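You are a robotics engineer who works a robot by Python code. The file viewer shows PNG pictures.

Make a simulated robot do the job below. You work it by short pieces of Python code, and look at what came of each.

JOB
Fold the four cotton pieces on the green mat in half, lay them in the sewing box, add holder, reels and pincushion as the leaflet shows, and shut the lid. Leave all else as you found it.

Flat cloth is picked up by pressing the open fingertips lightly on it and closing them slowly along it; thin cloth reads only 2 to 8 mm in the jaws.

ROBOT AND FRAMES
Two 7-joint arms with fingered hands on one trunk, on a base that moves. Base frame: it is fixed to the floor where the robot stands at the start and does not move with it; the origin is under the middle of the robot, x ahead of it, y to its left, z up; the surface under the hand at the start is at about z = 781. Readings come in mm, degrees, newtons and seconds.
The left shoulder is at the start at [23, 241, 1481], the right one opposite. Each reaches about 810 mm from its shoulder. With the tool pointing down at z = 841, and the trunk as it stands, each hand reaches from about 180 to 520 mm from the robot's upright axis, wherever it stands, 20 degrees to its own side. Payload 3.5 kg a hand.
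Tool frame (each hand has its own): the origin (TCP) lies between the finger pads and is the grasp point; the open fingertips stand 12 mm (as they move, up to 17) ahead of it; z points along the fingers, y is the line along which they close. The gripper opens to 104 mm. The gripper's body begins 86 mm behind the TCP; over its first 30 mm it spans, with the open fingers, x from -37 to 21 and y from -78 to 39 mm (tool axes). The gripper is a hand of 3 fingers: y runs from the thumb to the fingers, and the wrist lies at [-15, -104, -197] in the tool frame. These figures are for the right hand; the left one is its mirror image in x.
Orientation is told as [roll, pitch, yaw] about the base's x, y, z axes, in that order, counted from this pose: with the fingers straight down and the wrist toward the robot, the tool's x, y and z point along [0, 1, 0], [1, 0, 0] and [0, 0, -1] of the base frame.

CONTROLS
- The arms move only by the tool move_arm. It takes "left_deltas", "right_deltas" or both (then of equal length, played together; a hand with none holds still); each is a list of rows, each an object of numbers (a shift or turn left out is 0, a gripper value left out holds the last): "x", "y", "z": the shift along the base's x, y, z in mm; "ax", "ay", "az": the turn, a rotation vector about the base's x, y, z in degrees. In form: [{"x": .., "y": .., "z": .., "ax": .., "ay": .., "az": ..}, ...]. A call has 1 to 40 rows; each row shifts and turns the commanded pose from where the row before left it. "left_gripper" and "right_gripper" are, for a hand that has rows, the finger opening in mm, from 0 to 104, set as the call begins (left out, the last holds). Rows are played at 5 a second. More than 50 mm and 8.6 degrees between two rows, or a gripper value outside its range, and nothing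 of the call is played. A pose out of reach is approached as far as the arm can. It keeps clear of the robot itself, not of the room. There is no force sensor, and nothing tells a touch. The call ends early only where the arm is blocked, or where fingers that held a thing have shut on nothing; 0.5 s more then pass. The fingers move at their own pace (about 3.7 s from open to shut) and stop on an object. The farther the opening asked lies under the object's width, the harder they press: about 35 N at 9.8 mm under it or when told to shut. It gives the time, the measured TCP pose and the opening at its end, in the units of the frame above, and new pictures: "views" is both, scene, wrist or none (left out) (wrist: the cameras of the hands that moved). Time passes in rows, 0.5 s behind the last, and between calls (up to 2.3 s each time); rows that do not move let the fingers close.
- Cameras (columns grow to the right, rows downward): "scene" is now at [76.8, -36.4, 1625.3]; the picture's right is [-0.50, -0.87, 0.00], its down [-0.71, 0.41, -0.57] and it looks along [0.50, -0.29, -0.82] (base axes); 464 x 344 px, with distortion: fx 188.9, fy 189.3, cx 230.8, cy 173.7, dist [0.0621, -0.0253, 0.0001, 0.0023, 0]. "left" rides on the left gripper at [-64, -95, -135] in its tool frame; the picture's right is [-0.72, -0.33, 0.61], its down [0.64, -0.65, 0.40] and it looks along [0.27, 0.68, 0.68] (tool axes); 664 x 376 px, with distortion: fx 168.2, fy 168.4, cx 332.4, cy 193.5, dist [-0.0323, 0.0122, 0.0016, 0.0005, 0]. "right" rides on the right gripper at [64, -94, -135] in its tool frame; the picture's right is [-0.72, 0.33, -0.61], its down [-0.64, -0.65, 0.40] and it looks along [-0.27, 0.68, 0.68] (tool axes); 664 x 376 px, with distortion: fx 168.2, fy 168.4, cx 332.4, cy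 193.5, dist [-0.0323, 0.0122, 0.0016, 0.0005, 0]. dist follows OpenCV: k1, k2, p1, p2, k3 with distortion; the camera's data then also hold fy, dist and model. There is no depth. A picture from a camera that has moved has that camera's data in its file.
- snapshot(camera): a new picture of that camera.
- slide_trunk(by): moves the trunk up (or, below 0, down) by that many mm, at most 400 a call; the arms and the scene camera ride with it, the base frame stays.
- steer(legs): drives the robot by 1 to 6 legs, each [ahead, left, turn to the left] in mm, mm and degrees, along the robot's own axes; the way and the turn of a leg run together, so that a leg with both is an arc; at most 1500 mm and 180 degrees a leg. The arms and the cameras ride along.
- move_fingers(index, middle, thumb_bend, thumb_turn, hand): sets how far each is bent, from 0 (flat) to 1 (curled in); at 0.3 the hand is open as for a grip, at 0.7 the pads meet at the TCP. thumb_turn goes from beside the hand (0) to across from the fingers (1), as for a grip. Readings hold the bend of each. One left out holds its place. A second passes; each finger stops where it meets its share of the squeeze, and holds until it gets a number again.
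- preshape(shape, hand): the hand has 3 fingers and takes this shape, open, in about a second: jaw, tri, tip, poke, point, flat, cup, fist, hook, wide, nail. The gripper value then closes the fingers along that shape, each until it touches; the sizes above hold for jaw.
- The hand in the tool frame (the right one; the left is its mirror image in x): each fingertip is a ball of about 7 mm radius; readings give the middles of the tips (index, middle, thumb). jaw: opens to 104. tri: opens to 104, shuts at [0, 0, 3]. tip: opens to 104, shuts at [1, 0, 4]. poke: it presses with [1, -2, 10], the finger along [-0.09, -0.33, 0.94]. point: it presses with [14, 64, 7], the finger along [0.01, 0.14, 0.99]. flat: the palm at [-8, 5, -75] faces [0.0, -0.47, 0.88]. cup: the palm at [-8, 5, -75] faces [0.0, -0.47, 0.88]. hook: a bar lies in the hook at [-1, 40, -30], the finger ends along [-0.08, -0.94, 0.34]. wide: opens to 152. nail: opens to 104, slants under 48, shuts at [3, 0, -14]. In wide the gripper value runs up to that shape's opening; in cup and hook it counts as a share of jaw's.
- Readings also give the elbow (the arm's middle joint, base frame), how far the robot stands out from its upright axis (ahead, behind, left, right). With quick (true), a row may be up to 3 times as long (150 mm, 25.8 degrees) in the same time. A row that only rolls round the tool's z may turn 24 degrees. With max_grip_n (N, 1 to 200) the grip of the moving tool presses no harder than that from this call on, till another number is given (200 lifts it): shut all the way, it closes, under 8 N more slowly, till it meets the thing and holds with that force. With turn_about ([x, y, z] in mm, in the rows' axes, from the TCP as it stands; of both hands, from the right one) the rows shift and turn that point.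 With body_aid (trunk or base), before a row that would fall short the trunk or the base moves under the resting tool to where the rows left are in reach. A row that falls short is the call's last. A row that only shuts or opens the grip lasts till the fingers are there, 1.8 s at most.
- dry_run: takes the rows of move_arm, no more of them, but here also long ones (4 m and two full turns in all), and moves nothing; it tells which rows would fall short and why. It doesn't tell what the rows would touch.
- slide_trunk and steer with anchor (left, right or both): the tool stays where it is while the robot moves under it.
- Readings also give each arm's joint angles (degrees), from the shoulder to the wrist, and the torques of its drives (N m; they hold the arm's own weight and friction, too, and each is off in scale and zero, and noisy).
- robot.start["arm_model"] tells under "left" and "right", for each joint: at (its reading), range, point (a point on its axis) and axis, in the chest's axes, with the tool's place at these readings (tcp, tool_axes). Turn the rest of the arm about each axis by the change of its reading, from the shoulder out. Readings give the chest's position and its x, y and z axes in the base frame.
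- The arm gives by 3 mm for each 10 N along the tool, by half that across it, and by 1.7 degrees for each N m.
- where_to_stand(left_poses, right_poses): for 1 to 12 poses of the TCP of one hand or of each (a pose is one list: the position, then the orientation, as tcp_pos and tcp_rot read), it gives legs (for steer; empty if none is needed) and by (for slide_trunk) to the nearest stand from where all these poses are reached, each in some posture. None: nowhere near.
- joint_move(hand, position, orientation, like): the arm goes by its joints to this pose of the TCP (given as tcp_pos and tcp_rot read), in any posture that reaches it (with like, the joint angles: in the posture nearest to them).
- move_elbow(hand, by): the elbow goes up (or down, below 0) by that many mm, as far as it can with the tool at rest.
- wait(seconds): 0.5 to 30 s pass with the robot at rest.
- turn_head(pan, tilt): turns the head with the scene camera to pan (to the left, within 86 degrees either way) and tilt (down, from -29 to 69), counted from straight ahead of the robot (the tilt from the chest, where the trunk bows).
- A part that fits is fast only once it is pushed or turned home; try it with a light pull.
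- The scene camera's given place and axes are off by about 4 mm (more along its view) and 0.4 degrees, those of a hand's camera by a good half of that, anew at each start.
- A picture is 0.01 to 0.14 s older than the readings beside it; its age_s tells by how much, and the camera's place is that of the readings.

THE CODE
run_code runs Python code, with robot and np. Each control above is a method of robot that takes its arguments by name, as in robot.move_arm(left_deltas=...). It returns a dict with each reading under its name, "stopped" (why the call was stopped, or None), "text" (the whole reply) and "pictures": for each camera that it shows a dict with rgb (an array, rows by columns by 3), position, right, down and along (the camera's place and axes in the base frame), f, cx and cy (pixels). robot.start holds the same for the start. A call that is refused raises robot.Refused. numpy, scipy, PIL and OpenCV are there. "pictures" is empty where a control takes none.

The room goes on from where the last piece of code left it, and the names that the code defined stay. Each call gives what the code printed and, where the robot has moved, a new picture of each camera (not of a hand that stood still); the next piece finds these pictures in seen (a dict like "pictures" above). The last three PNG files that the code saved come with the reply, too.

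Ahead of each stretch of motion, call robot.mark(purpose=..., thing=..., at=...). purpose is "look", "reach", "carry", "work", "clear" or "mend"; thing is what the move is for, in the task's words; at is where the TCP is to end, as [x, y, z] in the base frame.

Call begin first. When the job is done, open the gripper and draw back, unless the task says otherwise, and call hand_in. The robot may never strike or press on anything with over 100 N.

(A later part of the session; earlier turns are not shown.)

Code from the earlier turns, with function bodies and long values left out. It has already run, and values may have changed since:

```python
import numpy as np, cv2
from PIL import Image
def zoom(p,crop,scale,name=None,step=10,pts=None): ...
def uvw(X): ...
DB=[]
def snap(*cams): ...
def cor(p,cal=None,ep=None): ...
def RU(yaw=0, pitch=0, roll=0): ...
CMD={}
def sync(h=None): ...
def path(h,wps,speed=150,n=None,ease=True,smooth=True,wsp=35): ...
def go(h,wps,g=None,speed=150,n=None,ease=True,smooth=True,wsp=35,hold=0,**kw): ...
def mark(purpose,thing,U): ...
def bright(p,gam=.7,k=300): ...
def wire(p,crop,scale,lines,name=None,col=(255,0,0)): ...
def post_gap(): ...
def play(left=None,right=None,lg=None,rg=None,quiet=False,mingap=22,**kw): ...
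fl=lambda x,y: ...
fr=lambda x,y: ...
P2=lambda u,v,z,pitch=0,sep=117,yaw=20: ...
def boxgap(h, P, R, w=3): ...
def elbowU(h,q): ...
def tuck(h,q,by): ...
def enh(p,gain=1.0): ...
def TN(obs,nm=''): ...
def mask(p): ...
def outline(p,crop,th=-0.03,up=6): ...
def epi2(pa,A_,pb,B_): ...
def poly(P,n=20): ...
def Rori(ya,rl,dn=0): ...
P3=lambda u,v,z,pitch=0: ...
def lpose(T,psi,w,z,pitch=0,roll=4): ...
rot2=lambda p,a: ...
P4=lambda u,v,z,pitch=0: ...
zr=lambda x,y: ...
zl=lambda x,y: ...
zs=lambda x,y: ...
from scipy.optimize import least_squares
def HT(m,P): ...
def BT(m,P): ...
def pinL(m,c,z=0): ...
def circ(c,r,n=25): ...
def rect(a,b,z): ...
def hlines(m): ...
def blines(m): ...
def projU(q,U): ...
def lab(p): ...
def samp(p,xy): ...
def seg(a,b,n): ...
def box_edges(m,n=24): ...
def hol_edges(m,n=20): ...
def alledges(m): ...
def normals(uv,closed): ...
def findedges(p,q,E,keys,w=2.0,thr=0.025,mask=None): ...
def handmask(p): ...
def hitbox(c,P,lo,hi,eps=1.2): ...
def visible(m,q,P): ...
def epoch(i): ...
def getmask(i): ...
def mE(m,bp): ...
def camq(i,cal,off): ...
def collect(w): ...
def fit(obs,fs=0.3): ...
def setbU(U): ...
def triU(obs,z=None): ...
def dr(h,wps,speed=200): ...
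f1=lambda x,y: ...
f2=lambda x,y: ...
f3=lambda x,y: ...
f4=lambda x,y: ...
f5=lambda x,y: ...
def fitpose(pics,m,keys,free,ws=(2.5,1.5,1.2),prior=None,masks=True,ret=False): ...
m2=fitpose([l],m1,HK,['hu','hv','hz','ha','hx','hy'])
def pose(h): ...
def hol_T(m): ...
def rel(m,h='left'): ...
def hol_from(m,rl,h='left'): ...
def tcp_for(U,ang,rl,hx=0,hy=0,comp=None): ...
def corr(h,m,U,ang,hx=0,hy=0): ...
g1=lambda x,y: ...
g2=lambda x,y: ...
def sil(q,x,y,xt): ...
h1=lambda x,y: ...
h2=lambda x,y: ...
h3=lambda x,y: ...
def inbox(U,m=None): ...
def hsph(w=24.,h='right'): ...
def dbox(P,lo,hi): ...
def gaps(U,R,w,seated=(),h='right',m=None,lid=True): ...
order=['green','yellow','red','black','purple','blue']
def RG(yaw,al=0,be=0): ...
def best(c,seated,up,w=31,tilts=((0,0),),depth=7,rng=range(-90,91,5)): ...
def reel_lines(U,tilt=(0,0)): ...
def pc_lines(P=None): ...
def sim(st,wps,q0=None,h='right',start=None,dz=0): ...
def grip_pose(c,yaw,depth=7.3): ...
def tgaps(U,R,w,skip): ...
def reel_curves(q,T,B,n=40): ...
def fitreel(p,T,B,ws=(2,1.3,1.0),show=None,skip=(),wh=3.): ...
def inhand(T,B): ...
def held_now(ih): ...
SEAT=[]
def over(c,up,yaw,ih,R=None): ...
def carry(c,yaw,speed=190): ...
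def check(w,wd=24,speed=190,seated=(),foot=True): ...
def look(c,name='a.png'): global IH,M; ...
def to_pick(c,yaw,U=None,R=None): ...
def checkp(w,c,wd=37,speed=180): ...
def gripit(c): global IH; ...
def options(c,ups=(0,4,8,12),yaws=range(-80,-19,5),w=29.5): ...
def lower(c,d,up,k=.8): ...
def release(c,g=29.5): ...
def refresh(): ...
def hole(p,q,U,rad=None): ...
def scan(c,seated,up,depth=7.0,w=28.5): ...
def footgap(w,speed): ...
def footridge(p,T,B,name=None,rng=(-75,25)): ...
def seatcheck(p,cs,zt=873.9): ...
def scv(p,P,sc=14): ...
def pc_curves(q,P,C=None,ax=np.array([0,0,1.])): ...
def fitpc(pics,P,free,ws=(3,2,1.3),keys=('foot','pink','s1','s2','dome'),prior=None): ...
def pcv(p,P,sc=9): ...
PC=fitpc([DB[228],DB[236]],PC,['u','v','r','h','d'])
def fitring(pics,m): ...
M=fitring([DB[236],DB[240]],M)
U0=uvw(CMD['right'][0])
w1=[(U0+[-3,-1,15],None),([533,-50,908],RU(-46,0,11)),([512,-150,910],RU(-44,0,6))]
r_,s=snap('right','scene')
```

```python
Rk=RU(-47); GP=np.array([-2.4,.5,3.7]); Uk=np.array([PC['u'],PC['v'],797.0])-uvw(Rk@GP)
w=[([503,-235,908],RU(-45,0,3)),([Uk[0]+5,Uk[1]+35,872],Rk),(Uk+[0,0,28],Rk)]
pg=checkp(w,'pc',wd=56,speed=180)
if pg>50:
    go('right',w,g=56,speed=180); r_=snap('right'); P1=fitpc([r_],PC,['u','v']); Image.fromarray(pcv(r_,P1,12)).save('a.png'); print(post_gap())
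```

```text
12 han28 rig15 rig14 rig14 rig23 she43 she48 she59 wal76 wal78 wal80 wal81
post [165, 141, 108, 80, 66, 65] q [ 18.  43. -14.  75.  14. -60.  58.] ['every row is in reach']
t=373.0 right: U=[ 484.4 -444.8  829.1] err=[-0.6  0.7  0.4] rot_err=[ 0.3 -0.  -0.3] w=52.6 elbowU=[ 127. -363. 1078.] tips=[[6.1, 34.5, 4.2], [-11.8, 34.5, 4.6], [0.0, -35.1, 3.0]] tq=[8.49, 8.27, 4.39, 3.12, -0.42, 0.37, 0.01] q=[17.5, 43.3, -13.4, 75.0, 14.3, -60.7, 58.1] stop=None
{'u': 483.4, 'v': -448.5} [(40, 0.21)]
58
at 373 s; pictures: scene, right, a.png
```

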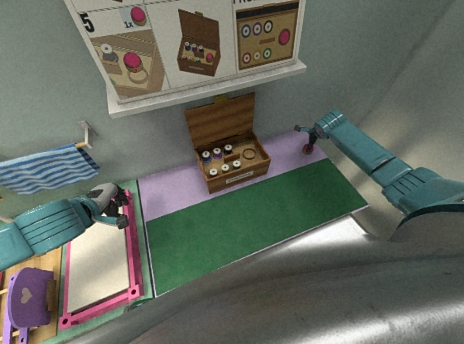

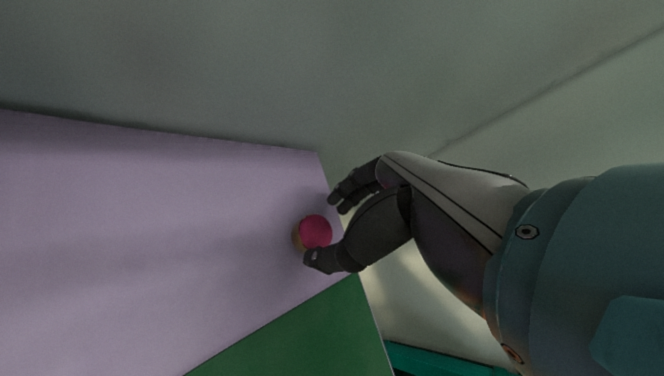

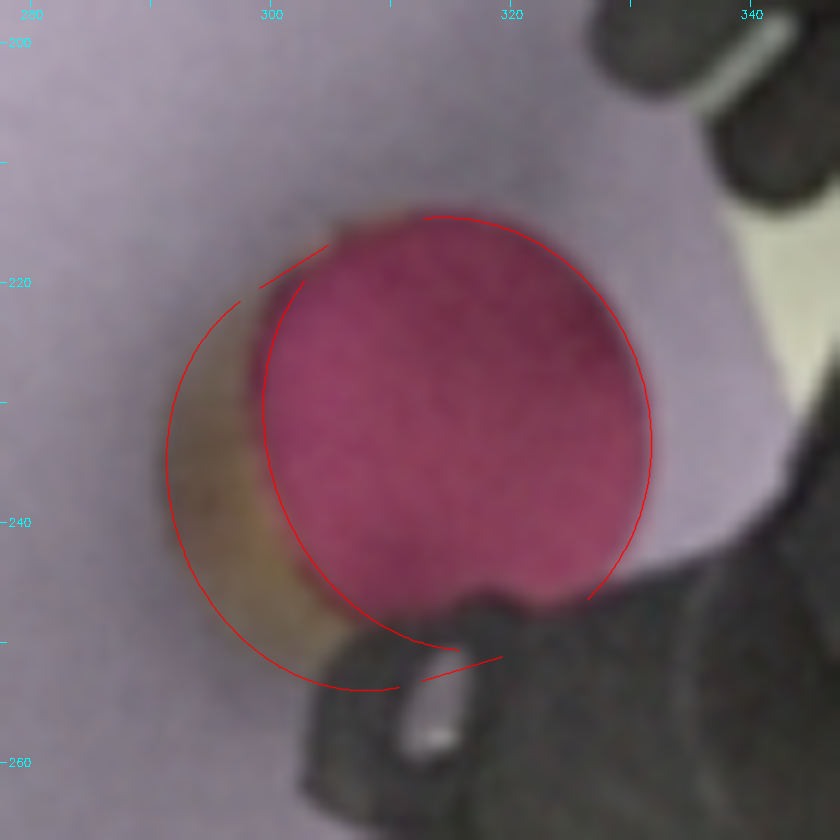

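```python
import inspect
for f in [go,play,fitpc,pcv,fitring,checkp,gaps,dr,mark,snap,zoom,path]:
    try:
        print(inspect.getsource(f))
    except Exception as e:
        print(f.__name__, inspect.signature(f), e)
print(PC,P1,GP)
print(pose('right'))
```

```text
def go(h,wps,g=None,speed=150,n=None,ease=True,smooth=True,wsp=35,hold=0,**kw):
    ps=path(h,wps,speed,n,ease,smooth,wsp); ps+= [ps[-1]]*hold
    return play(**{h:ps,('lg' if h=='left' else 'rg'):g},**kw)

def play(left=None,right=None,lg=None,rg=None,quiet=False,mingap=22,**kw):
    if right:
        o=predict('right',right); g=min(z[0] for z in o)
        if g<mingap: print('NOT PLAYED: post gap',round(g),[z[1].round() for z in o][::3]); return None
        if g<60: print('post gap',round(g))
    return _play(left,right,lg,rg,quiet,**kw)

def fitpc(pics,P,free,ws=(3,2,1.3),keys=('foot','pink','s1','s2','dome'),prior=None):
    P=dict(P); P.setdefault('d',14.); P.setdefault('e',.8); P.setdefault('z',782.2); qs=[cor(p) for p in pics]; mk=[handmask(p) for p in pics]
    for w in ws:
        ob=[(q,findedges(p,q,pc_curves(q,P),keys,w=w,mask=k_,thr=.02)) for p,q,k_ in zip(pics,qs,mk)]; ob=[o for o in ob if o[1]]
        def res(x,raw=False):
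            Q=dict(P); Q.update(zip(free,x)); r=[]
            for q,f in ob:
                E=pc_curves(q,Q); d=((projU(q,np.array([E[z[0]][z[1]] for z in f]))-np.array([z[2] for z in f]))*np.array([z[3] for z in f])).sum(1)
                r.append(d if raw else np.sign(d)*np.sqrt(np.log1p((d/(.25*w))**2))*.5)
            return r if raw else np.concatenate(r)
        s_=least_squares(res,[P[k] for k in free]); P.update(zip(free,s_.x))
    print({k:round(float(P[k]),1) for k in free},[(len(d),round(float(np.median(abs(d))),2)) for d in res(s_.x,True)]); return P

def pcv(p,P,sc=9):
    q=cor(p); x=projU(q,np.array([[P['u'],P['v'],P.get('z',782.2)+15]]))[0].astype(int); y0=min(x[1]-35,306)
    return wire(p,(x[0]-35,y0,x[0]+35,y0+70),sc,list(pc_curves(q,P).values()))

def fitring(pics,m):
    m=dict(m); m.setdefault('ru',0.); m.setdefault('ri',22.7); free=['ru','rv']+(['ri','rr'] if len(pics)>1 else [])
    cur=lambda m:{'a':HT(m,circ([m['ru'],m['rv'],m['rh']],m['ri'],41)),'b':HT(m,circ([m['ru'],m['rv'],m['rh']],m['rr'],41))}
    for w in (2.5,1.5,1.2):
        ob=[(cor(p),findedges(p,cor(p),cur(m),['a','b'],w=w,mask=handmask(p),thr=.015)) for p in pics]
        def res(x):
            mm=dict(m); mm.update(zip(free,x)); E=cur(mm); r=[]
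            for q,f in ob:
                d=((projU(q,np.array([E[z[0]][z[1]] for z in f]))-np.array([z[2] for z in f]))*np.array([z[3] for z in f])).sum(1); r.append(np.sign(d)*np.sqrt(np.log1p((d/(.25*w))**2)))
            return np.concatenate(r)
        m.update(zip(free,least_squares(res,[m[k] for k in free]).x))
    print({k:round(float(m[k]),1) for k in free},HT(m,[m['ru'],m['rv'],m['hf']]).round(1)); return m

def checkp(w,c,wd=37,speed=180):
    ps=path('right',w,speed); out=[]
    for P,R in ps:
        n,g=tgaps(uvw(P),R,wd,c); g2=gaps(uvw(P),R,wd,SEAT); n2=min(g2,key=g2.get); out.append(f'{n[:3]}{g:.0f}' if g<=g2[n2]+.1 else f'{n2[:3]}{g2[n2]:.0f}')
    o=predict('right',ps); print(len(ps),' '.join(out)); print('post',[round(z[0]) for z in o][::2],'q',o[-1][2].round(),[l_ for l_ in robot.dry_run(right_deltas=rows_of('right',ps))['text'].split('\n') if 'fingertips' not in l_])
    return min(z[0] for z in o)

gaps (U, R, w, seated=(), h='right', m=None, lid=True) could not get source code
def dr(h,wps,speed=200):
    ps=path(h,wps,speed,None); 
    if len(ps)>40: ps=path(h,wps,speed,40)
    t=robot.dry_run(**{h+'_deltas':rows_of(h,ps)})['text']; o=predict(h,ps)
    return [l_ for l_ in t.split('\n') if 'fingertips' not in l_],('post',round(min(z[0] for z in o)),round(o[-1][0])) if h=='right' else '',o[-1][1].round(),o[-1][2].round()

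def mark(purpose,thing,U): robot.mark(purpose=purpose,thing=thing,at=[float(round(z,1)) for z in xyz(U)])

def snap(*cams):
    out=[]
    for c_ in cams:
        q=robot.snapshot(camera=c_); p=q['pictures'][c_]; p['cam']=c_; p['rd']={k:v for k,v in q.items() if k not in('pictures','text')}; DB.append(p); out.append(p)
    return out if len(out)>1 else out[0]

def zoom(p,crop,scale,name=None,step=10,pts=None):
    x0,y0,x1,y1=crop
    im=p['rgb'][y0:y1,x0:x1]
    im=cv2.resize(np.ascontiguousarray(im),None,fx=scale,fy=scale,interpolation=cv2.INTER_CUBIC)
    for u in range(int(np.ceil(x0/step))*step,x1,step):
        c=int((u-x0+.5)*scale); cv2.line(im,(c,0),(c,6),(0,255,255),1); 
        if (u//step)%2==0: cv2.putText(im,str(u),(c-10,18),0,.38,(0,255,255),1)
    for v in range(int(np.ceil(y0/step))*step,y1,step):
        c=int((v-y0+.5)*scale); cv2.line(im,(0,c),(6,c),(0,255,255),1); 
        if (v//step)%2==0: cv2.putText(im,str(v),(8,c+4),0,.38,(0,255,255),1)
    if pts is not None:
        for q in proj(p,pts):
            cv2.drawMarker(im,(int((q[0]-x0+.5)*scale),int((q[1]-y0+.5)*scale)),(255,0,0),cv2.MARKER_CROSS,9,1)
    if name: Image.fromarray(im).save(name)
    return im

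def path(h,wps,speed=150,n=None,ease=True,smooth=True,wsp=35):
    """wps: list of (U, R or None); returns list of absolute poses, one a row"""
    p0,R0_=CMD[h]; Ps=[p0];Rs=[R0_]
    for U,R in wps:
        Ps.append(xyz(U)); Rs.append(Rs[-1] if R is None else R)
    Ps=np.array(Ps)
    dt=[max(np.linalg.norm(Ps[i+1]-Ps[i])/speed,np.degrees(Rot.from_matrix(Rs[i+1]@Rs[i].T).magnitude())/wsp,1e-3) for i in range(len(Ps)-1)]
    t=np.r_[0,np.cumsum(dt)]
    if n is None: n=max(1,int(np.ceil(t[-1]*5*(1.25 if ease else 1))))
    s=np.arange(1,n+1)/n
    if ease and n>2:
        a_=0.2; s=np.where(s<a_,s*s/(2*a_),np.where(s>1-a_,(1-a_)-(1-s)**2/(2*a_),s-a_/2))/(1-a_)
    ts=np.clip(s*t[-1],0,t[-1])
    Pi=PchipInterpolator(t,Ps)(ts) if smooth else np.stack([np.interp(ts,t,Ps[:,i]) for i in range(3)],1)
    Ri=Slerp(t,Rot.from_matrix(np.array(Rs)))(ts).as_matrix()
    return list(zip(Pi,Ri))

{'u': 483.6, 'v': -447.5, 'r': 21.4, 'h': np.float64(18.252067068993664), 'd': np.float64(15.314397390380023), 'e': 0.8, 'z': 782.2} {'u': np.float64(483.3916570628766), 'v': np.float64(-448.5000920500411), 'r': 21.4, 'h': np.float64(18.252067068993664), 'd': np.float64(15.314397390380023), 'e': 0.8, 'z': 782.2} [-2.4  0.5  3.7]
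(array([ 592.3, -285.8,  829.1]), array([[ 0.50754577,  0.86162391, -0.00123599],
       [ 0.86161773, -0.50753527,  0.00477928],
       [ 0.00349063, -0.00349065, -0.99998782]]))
at 373 s; pictures: none, as the robot has not moved
```

```python
p=snap('right'); P2=fitpc([p],P1,['u','v'])
Image.fromarray(pcv(p,P2,9)).save('a.png')
Image.fromarray(cv2.resize(p['rgb'],None,fx=2,fy=2,interpolation=cv2.INTER_CUBIC)).save('b.png')
s=snap('scene'); Image.fromarray(cv2.resize(s['rgb'],None,fx=3,fy=3,interpolation=cv2.INTER_CUBIC)).save('c.png')
print(uvw(CMD['right'][0]), Rk)
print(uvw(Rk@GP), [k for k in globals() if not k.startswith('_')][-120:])
```

```text
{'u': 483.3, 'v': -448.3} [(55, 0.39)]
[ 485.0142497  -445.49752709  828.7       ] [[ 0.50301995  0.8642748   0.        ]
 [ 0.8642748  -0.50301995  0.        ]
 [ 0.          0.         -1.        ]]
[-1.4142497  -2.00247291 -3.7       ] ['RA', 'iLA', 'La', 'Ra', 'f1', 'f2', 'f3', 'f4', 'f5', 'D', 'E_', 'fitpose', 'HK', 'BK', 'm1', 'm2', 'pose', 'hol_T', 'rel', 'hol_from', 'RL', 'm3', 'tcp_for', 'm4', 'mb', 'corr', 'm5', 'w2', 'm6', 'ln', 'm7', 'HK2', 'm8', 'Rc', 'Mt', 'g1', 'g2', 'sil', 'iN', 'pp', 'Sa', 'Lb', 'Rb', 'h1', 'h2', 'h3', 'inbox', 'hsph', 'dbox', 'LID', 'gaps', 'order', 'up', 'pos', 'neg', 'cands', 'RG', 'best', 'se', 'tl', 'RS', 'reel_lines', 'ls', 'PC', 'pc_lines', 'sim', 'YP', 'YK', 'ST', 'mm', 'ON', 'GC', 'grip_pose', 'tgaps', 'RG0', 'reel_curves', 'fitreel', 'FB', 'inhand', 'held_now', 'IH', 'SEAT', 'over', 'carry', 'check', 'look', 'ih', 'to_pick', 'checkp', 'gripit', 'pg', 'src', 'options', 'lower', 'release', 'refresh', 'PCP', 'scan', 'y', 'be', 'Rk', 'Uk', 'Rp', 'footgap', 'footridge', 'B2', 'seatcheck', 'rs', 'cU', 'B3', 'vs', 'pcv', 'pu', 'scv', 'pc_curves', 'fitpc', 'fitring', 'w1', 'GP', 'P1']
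at 373 s; pictures: a.png, b.png, c.png
```

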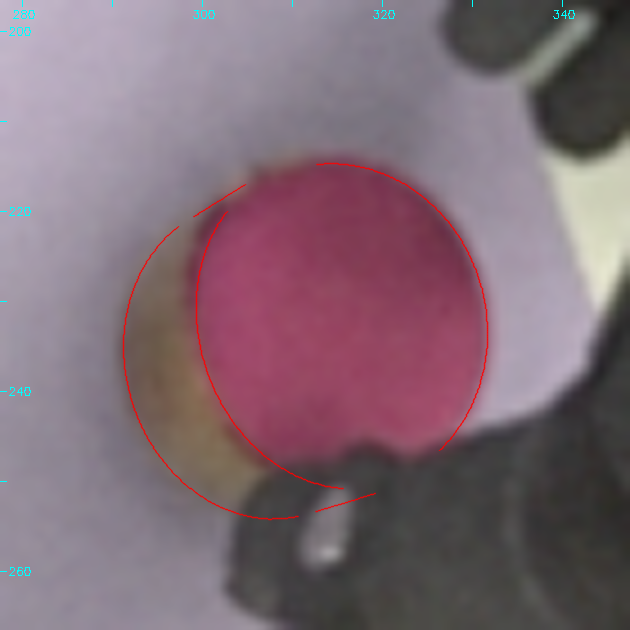

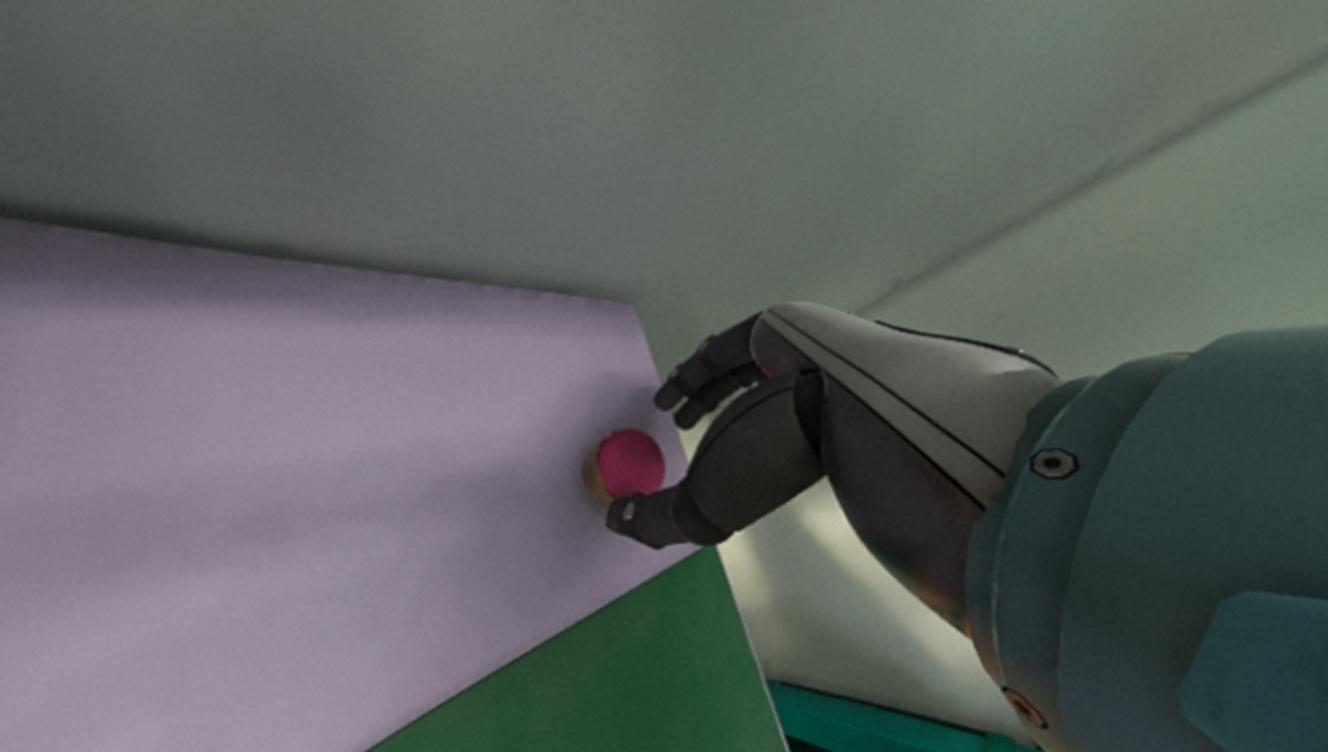

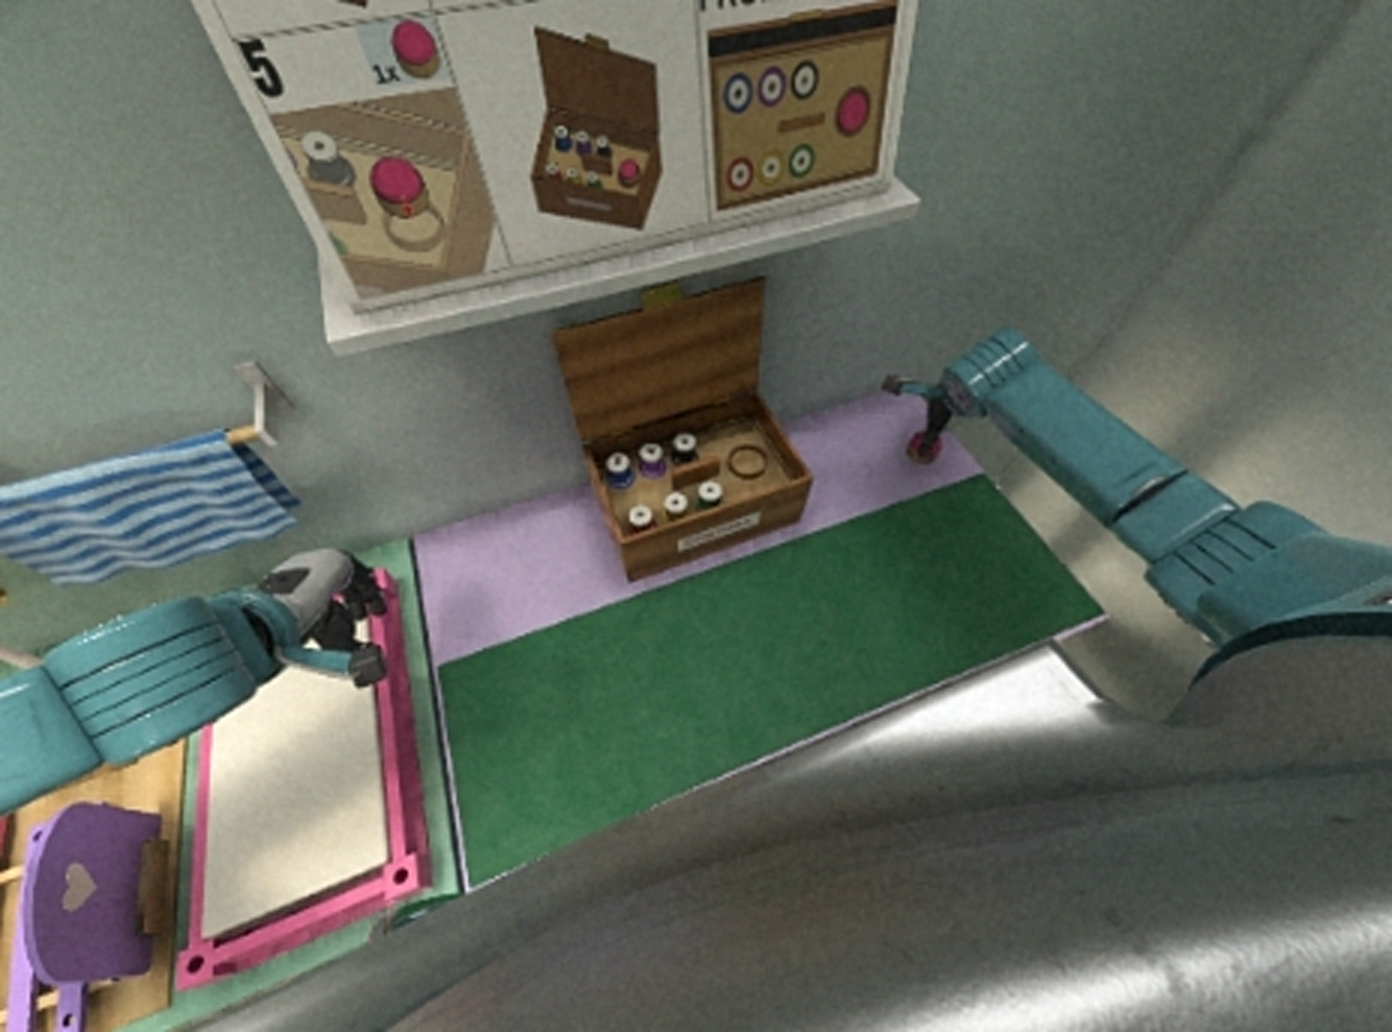

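```python
PCn=dict(P2); PCn['u']=483.4; PCn['v']=-448.2
Uk=np.array([PCn['u'],PCn['v'],797.0])-uvw(Rk@GP)
print(Uk, dr('right',[(Uk,Rk)]))
mark('reach','pincushion',Uk)
r=go('right',[(Uk,Rk)],speed=60)
print(r['stopped'])
r=play(right=[CMD['right']],rg=0)
print(r['text'])
p=snap('right'); P3=fitpc([p],PCn,['u','v'])
Image.fromarray(pcv(p,P3,9)).save('a.png')
```

```text
[ 484.8142497  -446.19752709  800.7       ] (['every row is in reach'], ('post', 75, 75), array([ 134., -353., 1071.]), array([ 19.,  41., -15.,  69.,  12., -56.,  58.]))
t=374.1 right: U=[ 484.3 -445.5  800.7] err=[-0.5  0.7  0. ] rot_err=[ 0.3 -0.  -0.3] w=52.6 elbowU=[ 134. -353. 1071.] tips=[[6.1, 34.5, 4.2], [-11.8, 34.5, 4.6], [0.0, -35.1, 3.0]] tq=[8.42, 7.94, 4.1, 3.52, -0.45, 0.36, 0.09] q=[18.6, 40.6, -14.5, 68.8, 12.2, -55.8, 58.1] stop=None
None
t=375.5 right: U=[ 484.4 -445.6  800.8] err=[-0.4  0.6  0.1] rot_err=[ 0.3 -0.  -0.4] w=38.4 elbowU=[ 134. -353. 1071.] tips=[[5.7, 25.8, 4.6], [-10.9, 25.6, 3.8], [0.7, -26.4, 3.8]] tq=[8.19, 8.0, 4.16, 3.47, -0.38, 0.36, 0.07] q=[18.5, 40.6, -14.5, 68.8, 12.2, -55.8, 58.1] stop=None
time: 375.5
left_tcp_pos: [299.5, 369.3, 930.6]
left_tcp_rot: [0.2, -0.2, 11.8]
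left_width: 25.7
left_shape: jaw
left_bend: [0.6, 0.6, 0.6, 1.0]
left_fingertips: [[-6.2, 19.2, 3.9], [11.4, 19.4, 4.4], [0.0, -20.6, 2.4]]
left_joint angles: [60.0, 53.4, -87.5, 127.3, 22.2, -71.6, 77.1]
left_joint torques: [8.12, 2.36, 5.18, 2.53, -0.55, 0.18, 0.04]
left_elbow: [23.0, 578.0, 1177.0]
right_tcp_pos: [592.5, -286.6, 800.8]
right_tcp_rot: [0.2, 0.2, -30.6]
right_width: 38.4
right_shape: jaw
right_bend: [0.56, 0.56, 0.55, 1.0]
right_fingertips: [[5.7, 25.8, 4.6], [-10.9, 25.6, 3.8], [0.7, -26.4, 3.8]]
right_joint angles: [18.5, 40.6, -14.5, 68.8, 12.2, -55.8, 58.1]
right_joint torques: [8.19, 8.0, 4.16, 3.47, -0.38, 0.36, 0.07]
right_elbow: [230.0, -299.0, 1071.0]
right joints allow a turn about the tool's z of: [60.0, -40.0]
trunk travel left (down, up): [-385.0, 369.0]
robot x, y, heading: [-29.3, 65.1, 18.6]
stands out: [520.0, 240.0, 530.0, 600.0]
chest position: [-7.6, 76.8, 1291.1]
chest axes: [[0.9458, 0.3171, -0.0695], [-0.3179, 0.9481, 0.0], [0.0659, 0.0221, 0.9976]]
head pan, tilt: [-21.9, 57.9]
{'u': 484.2, 'v': -447.7} [(25, 0.25)]
at 375 s; pictures: scene, right, a.png
```

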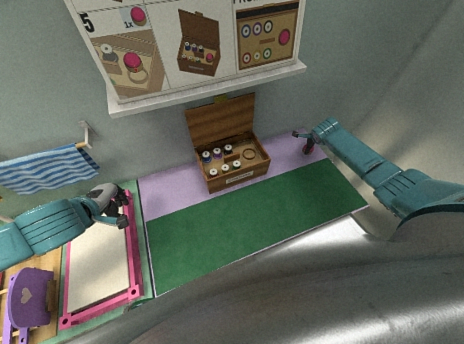

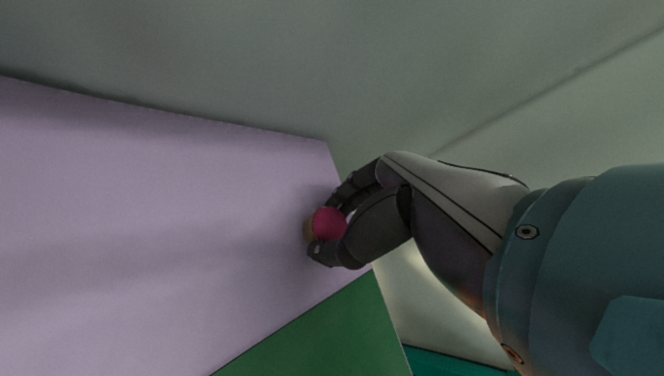

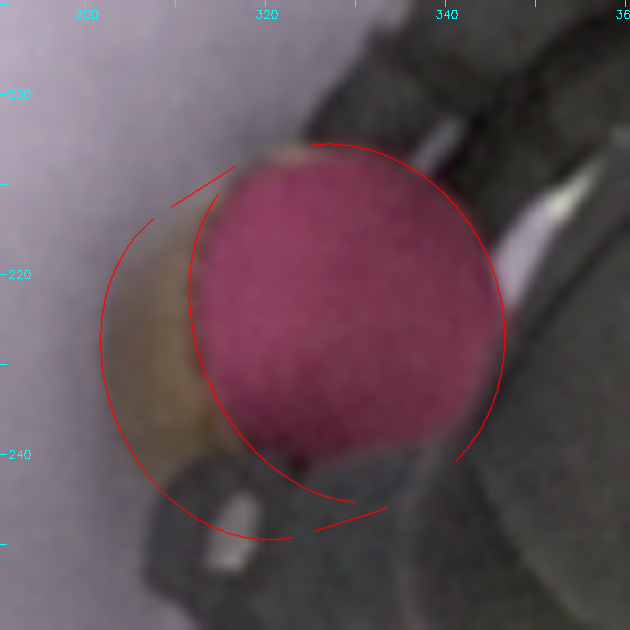

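```python
IHP=np.array([-2.6,0.3,18.6])
ring=np.array([512.0,-177.4,843.6])
for y in (-10,-18,-25,-35,-45):
    R=RU(y); U=ring+[0,0,2.5]-uvw(R@IHP)
    g=gaps(U,R,46,SEAT); print(y,U.round(1),{k:round(float(v),1) for k,v in g.items()}, dr('right',[([484.8,-430,900],Rk),([505,-300,925],RU((y-47)/2)),(U+[0,0,55],R),(U,R)]))
print(SEAT)
```

```text
-10 [ 512.2 -174.8  864.7] {'front': 28.2, 'back': 21.0, 'right': 15.2, 'left': 135.3, 'lid': 28.6, 'handle': 36.2, 'green': 40.0, 'yellow': 84.7, 'red': 122.0, 'black': 50.2, 'purple': 95.1, 'blue': 140.1, 'shelf': 73.1, 'wall': 46.7} (['every row is in reach'], ('post', 54, 123), array([ 162., -308., 1052.]), array([ 25.,  32., -33.,  96.,  12., -70.,  46.]))
-18 [ 512.5 -174.8  864.7] {'front': 30.2, 'back': 21.3, 'right': 10.3, 'left': 128.5, 'lid': 28.9, 'handle': 31.7, 'green': 35.4, 'yellow': 79.9, 'red': 115.6, 'black': 55.4, 'purple': 100.1, 'blue': 141.6, 'shelf': 72.2, 'wall': 46.8} (['every row is in reach'], ('post', 54, 132), array([ 166., -297., 1047.]), array([ 25.,  30., -33.,  96.,   7., -75.,  54.]))
-25 [ 512.8 -174.9  864.7] {'front': 32.4, 'back': 22.2, 'right': 6.4, 'left': 123.8, 'lid': 29.8, 'handle': 27.5, 'green': 31.9, 'yellow': 76.2, 'red': 111.6, 'black': 59.1, 'purple': 100.4, 'blue': 137.2, 'shelf': 70.7, 'wall': 47.6} (['every row is in reach'], ('post', 55, 141), array([ 171., -286., 1044.]), array([ 26.,  28., -34.,  95.,   3., -79.,  60.]))
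-35 [ 513.2 -175.1  864.7] {'front': 36.5, 'back': 24.5, 'right': 1.7, 'left': 119.1, 'lid': 32.3, 'handle': 21.2, 'green': 27.9, 'yellow': 71.6, 'red': 109.0, 'black': 62.3, 'purple': 93.8, 'blue': 125.8, 'shelf': 67.5, 'wall': 49.8} (['every row is in reach'], ('post', 55, 155), array([ 179., -270., 1041.]), array([ 27.,  25., -34.,  93.,  -1., -85.,  68.]))
-45 [ 513.6 -175.3  864.7] {'front': 41.3, 'back': 27.9, 'right': -2.1, 'left': 116.5, 'lid': 35.9, 'handle': 14.6, 'green': 25.5, 'yellow': 68.1, 'red': 109.6, 'black': 56.0, 'purple': 87.4, 'blue': 116.9, 'shelf': 63.8, 'wall': 53.2} (['every row is in reach'], ('post', 55, 168), array([ 188., -254., 1040.]), array([ 29.,  21., -34.,  90.,  -5., -91.,  75.]))
['green', 'yellow', 'red', 'black', 'purple', 'blue']
at 375 s; pictures: scene
```

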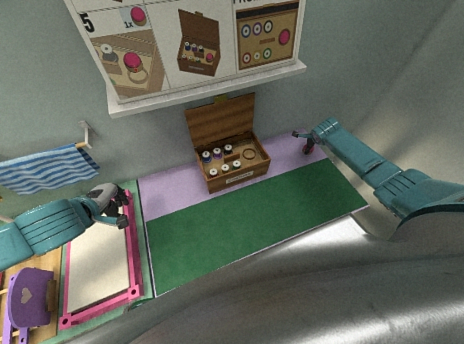

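```python
Rp=RU(-12); Up=ring+[0,0,2.5]-uvw(Rp@IHP)
w=[([485.5,-440,840],Rk),([494,-365,905],RU(-38)),([505,-262,922],RU(-22)),(Up+[-1,-10,50],RU(-13)),(Up+[0,0,18],Rp)]
ps=path('right',w,190)
ok=True
for P,R in ps:
    U=uvw(P); g=gaps(U,R,39,SEAT); n=min(g,key=g.get); b=U+uvw(R@IHP)
    print(U.round(),n,round(g[n]),'base',b.round())
    ok&=g[n]>8
print(dr('right',w,190),ok)
```

```text
[ 485. -446.  809.] wall 84 base [ 483. -448.  790.]
[ 485. -442.  832.] wall 84 base [ 484. -444.  814.]
[ 487. -428.  862.] wall 81 base [ 485. -430.  843.]
[ 490. -398.  889.] shelf 67 base [ 489. -400.  870.]
[ 494. -364.  905.] shelf 46 base [ 493. -366.  887.]
[ 498. -329.  914.] shelf 38 base [ 497. -332.  896.]
[ 502. -292.  920.] shelf 34 base [ 501. -294.  902.]
[ 506. -254.  922.] right 32 base [ 505. -257.  903.]
[ 509. -212.  920.] right 24 base [ 509. -214.  901.]
[ 511. -184.  914.] right 24 base [ 511. -186.  895.]
[ 512. -176.  892.] right 19 base [ 512. -179.  874.]
[ 512. -175.  883.] right 18 base [ 512. -177.  864.]
(['every row is in reach'], ('post', 58, 125), array([ 166., -308., 1054.]), array([ 26.,  32., -32.,  99.,  12., -74.,  47.])) True
at 375 s; pictures: scene
```

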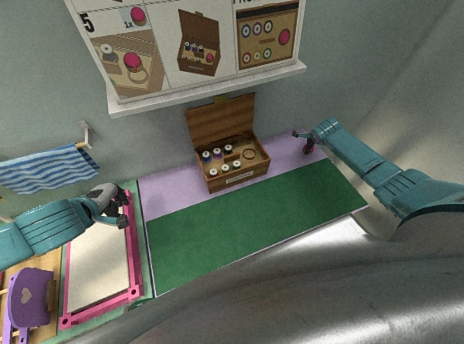

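```python
mark('carry','pincushion',Up)
r=go('right',w,speed=170)
p=snap('right'); s=snap('scene')
P_,R_=pose('right'); b=uvw(P_)+uvw(R_@IHP); print(b)
Ph=dict(PCn); Ph.update(u=b[0],v=b[1],z=b[2])
Ph=fitpc([p],Ph,['u','v'])
Mr=fitring([p],M)
q=cor(p); x=projU(q,np.array([b]))[0].astype(int)
cs=list(pc_curves(q,Ph).values())+[HT(Mr,circ([Mr['ru'],Mr['rv'],Mr['rh']],Mr['ri'],41)),HT(Mr,circ([Mr['ru'],Mr['rv'],Mr['rh']],Mr['rr'],41))]
Image.fromarray(np.hstack([wire(p,(x[0]-40,x[1]-40,x[0]+40,x[1]+40),8,cs),zoom(p,(x[0]-40,x[1]-40,x[0]+40,x[1]+40),8)])).save('a.png')
```

```text
post gap 57
t=378.6 right: U=[ 512.5 -174.   882.1] err=[ 0.2  0.7 -0.6] rot_err=[-0.1  0.1 -0.2] w=38.0 elbowU=[ 168. -309. 1053.] tips=[[6.3, 24.8, 4.4], [-10.8, 25.3, 4.0], [-0.7, -27.5, 3.1]] tq=[8.87, 2.99, 4.39, 4.26, -0.45, 0.5, 0.09] q=[25.9, 32.2, -32.2, 99.0, 11.9, -74.5, 47.8] stop=None
[ 512.17222623 -176.67725585  863.50407091]
{'u': 512.9, 'v': -176.3} [(48, 0.29)]
{'ru': -1.8, 'rv': -72.8} [[ 510.2 -175.3  843.6]]
at 379 s; pictures: scene, right, a.png
```

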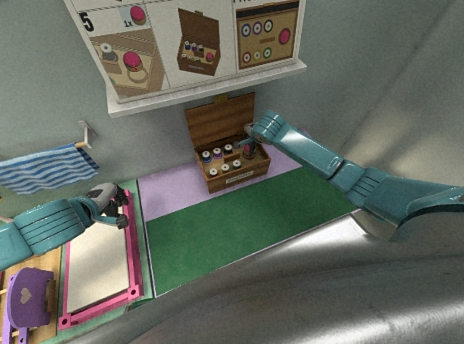

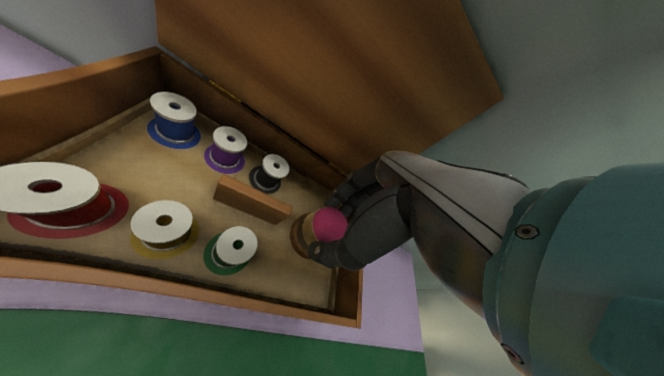

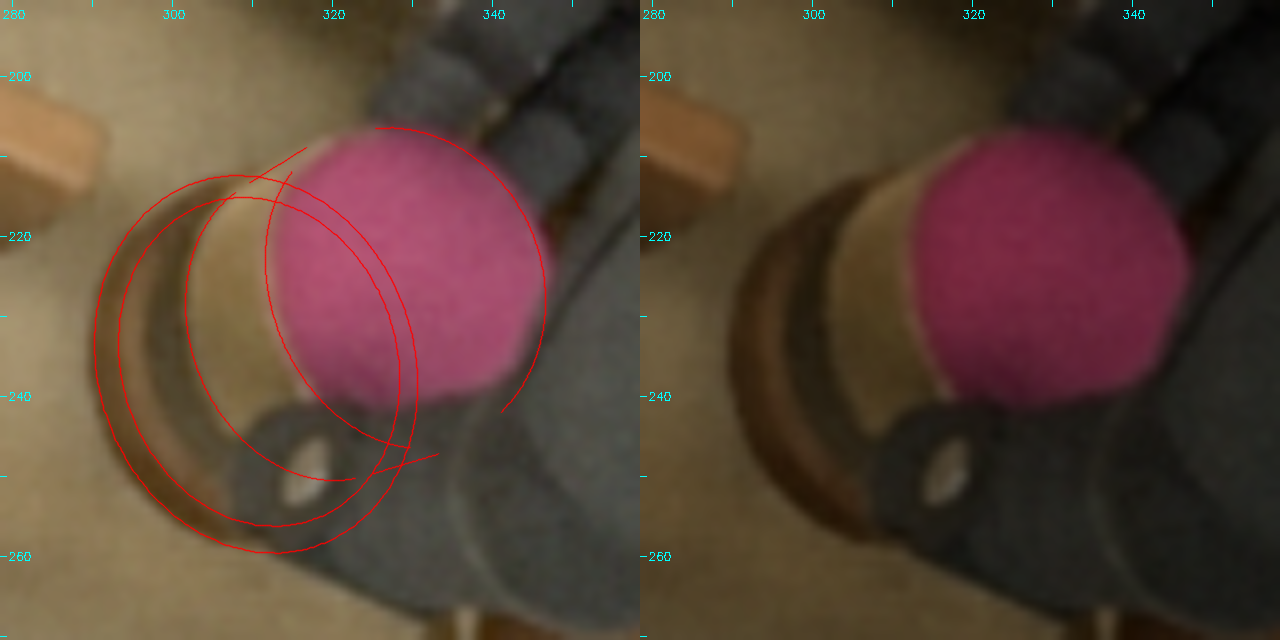

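```python
print({k:round(float(v),1) for k,v in M.items()})
def ringc(m,c):
    return {'a':circ([c[0],c[1],m['hz']+m['rh']],RI,61),'b':circ([c[0],c[1],m['hz']+m['rh']],m['rr'],61),'c':circ([c[0],c[1],843.6],m['rr'],61)}
RI=22.7
print(HT(M,[0,M['rv'],M['rh']]),HT(M,[0,M['rv'],M['hf']]))
c0=np.array([512.0,-177.4])
def viewr(c): return wire(p,(x[0]-40,x[1]-40,x[0]+40,x[1]+40),8,list(ringc(M,c).values()))
c=c0.copy()
for w_ in (1.6,1.2,1.0):
    f=findedges(p,q,ringc(M,c),['a','b','c'],w=w_,mask=handmask(p),thr=.012)
    E=ringc(M,c)
    # only the side toward the camera, which is not hidden
    f=[z for z in f if z[2][0]<303]
    def res(xx):
        E=ringc(M,xx); d=((projU(q,np.array([E[z[0]][z[1]] for z in f]))-np.array([z[2] for z in f]))*np.array([z[3] for z in f])).sum(1); return d
    s_=least_squares(res,c,loss='soft_l1',f_scale=.3); c=s_.x; print(c.round(1),len(f),np.median(abs(s_.fun)).round(2))
Image.fromarray(np.hstack([viewr(c0),viewr(c)])).save('a.png')
```

```text
{'hu': 509.0, 'hv': -102.4, 'ha': 2.4, 'hz': 839.0, 'hf': 4.6, 'hU': 69.9, 'hV': 115.5, 'hr': 11.3, 'ht': 3.0, 'pu': 42.0, 'pv': 45.1, 'p0': -2.1, 'dr': 18.2, 'ph': 22.0, 'gU': 4.6, 'gV': 31.2, 'gz': 39.2, 'rv': -75.3, 'rr': 26.8, 'rh': 13.0, 'bu': 508.7, 'bv': -102.2, 'ba': 1.8, 'bz': 884.5, 'bU': 78.0, 'bV': 123.3, 'bt': 5.5, 'bz0': 782.5, 'lz': 842.0, 'lt': 7.0, 'sV': 55.3, 's0': 822.4, 's1': 848.9, 'hx': 0.0, 'hy': 0.0, 'ru': -0.2, 'ri': 23.3}
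[[ 512.15267711 -177.62059716  852.        ]] [[ 512.15267711 -177.62059716  843.55233297]]
[ 512.6 -177.8] 55 0.21
[ 512.6 -177.8] 56 0.23
[ 512.6 -177.8] 56 0.2
at 379 s; pictures: a.png
```

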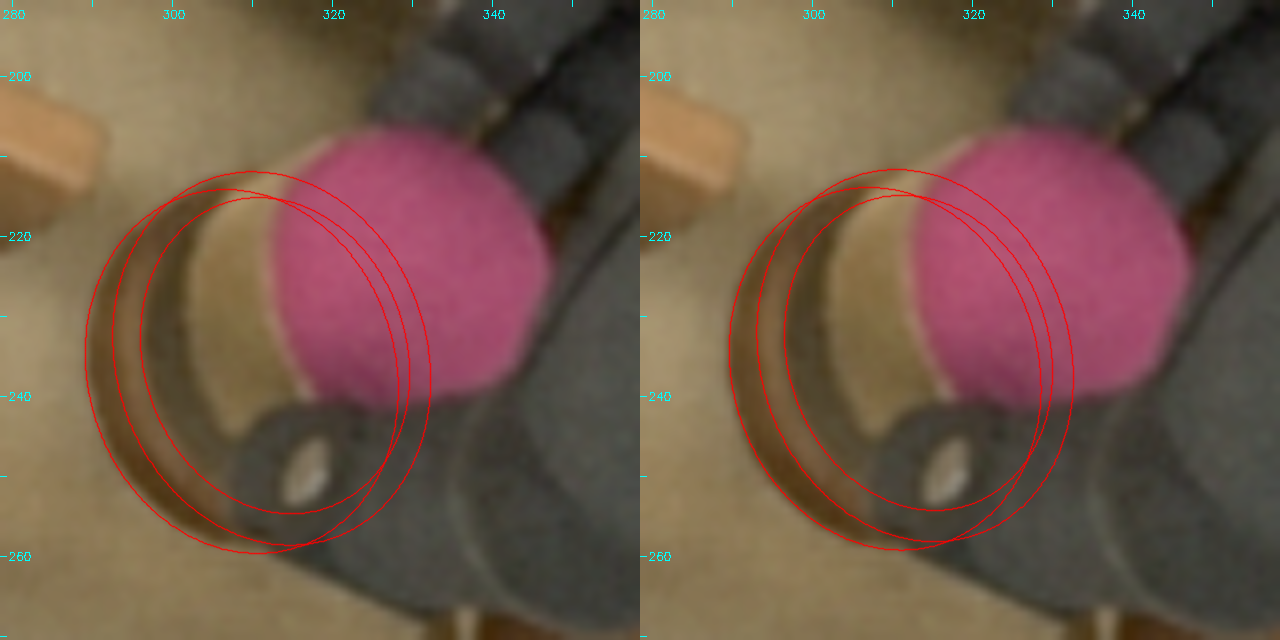

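```python
Uc=uvw(CMD['right'][0]); Ud=Uc+[0.1,-1.3,-17.8]
mark('carry','pincushion',Ud)
r=go('right',[(Uc+[0.1,-1.3,-7],Rp),(Ud,Rp)],speed=28)
p=snap('right')
P_,R_=pose('right'); b=uvw(P_)+uvw(R_@IHP); print(b)
Ph.update(u=b[0],v=b[1],z=b[2])
q=cor(p); x=projU(q,np.array([b]))[0].astype(int)
cs=list(pc_curves(q,Ph).values())+list(ringc(M,c).values())
Image.fromarray(np.hstack([wire(p,(x[0]-40,x[1]-40,x[0]+40,x[1]+40),8,cs),zoom(p,(x[0]-40,x[1]-40,x[0]+40,x[1]+40),8)])).save('a.png')
```

```text
t=379.9 right: U=[ 512.2 -175.7  864.8] err=[-0.2  0.4 -0.1] rot_err=[ 0.   0.1 -0.2] w=37.4 elbowU=[ 164. -305. 1050.] tips=[[6.3, 24.8, 4.4], [-10.8, 25.3, 4.0], [-0.7, -27.5, 3.1]] tq=[9.13, 2.99, 4.29, 4.05, -0.43, 0.5, 0.06] q=[24.9, 31.7, -32.6, 96.6, 10.8, -71.4, 48.0] stop=None
[ 511.87918771 -178.33077758  846.19950473]
at 380 s; pictures: scene, right, a.png
```

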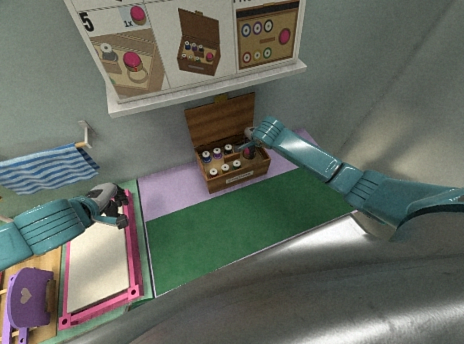

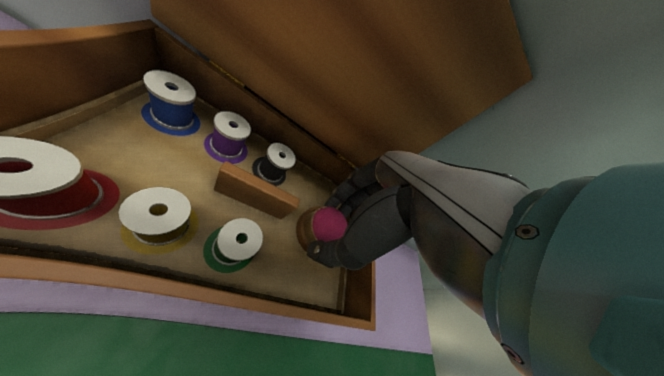

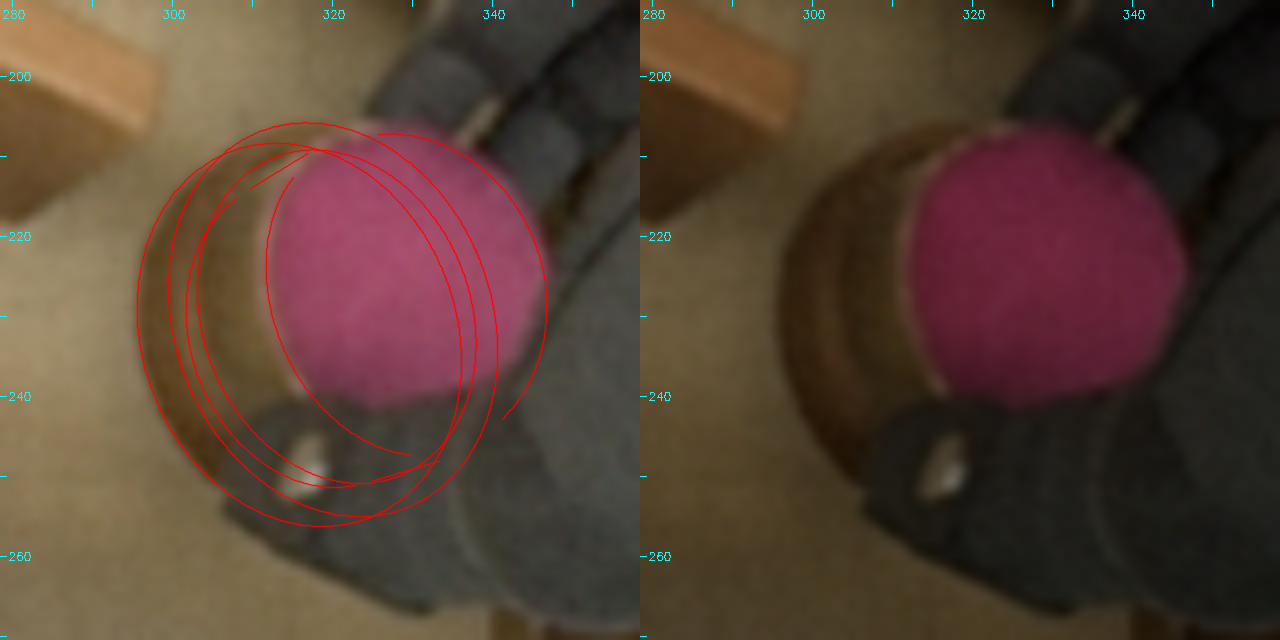

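```python
Ur=Ud+[-6,4,48]
for t in np.linspace(0,1,5):
    g=gaps(Ud+(Ur-Ud)*[t*t,t*t,t],Rp,50,SEAT); n=min(g,key=g.get); print(n,round(g[n],1),end='; ')
mark('clear','pincushion',Ur)
r=play(right=[CMD['right']]*2,rg=49)
sync('right')
r=go('right',[(Ud+[0,0,20],Rp),(Ur,Rp)],speed=90)
p=snap('right'); s=snap('scene'); l=snap('left')
Ph.update(u=c[0],v=c[1],z=843.6)
Pf=fitpc([p],Ph,['u','v'])
q=cor(p); x=projU(q,np.array([[c[0],c[1],850]]))[0].astype(int)
cs=list(pc_curves(q,Ph).values())+list(ringc(M,c).values())
Image.fromarray(np.hstack([wire(p,(x[0]-32,x[1]-32,x[0]+32,x[1]+32),10,cs),zoom(p,(x[0]-32,x[1]-32,x[0]+32,x[1]+32),10)])).save('a.png')
Image.fromarray(zoom(s,(175,80,295,200),8)).save('b.png')
Image.fromarray(cv2.resize(l['rgb'],None,fx=2,fy=2,interpolation=cv2.INTER_CUBIC)).save('c.png')
```

```text
right 12.5; right 14.6; right 18.1; right 22.9; right 30.8; t=381.3 right: U=[ 512.1 -175.8  865. ] err=[-0.2  0.3  0.1] rot_err=[ 0.   0.1 -0.2] w=47.7 elbowU=[ 164. -305. 1050.] tips=[[6.1, 31.3, 3.5], [-11.5, 30.4, 4.6], [0.4, -32.6, 4.2]] tq=[9.17, 3.5, 4.27, 4.03, -0.36, 0.41, 0.05] q=[24.9, 31.7, -32.6, 96.6, 10.8, -71.5, 48.0] stop=None
t=382.6 right: U=[ 506.6 -172.   913. ] err=[0.3 0.1 0.1] rot_err=[-0.1  0.  -0.2] w=47.7 elbowU=[ 171. -316. 1061.] tips=[[6.1, 31.3, 3.5], [-11.5, 30.4, 4.6], [0.4, -32.6, 4.2]] tq=[9.73, 2.99, 4.55, 3.58, -0.3, 0.36, 0.0] q=[27.1, 33.8, -31.8, 104.3, 13.8, -79.8, 48.3] stop=None
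{'u': 511.2, 'v': -176.1} [(66, 0.47)]
at 383 s; pictures: scene, right, a.png, b.png, c.png
```

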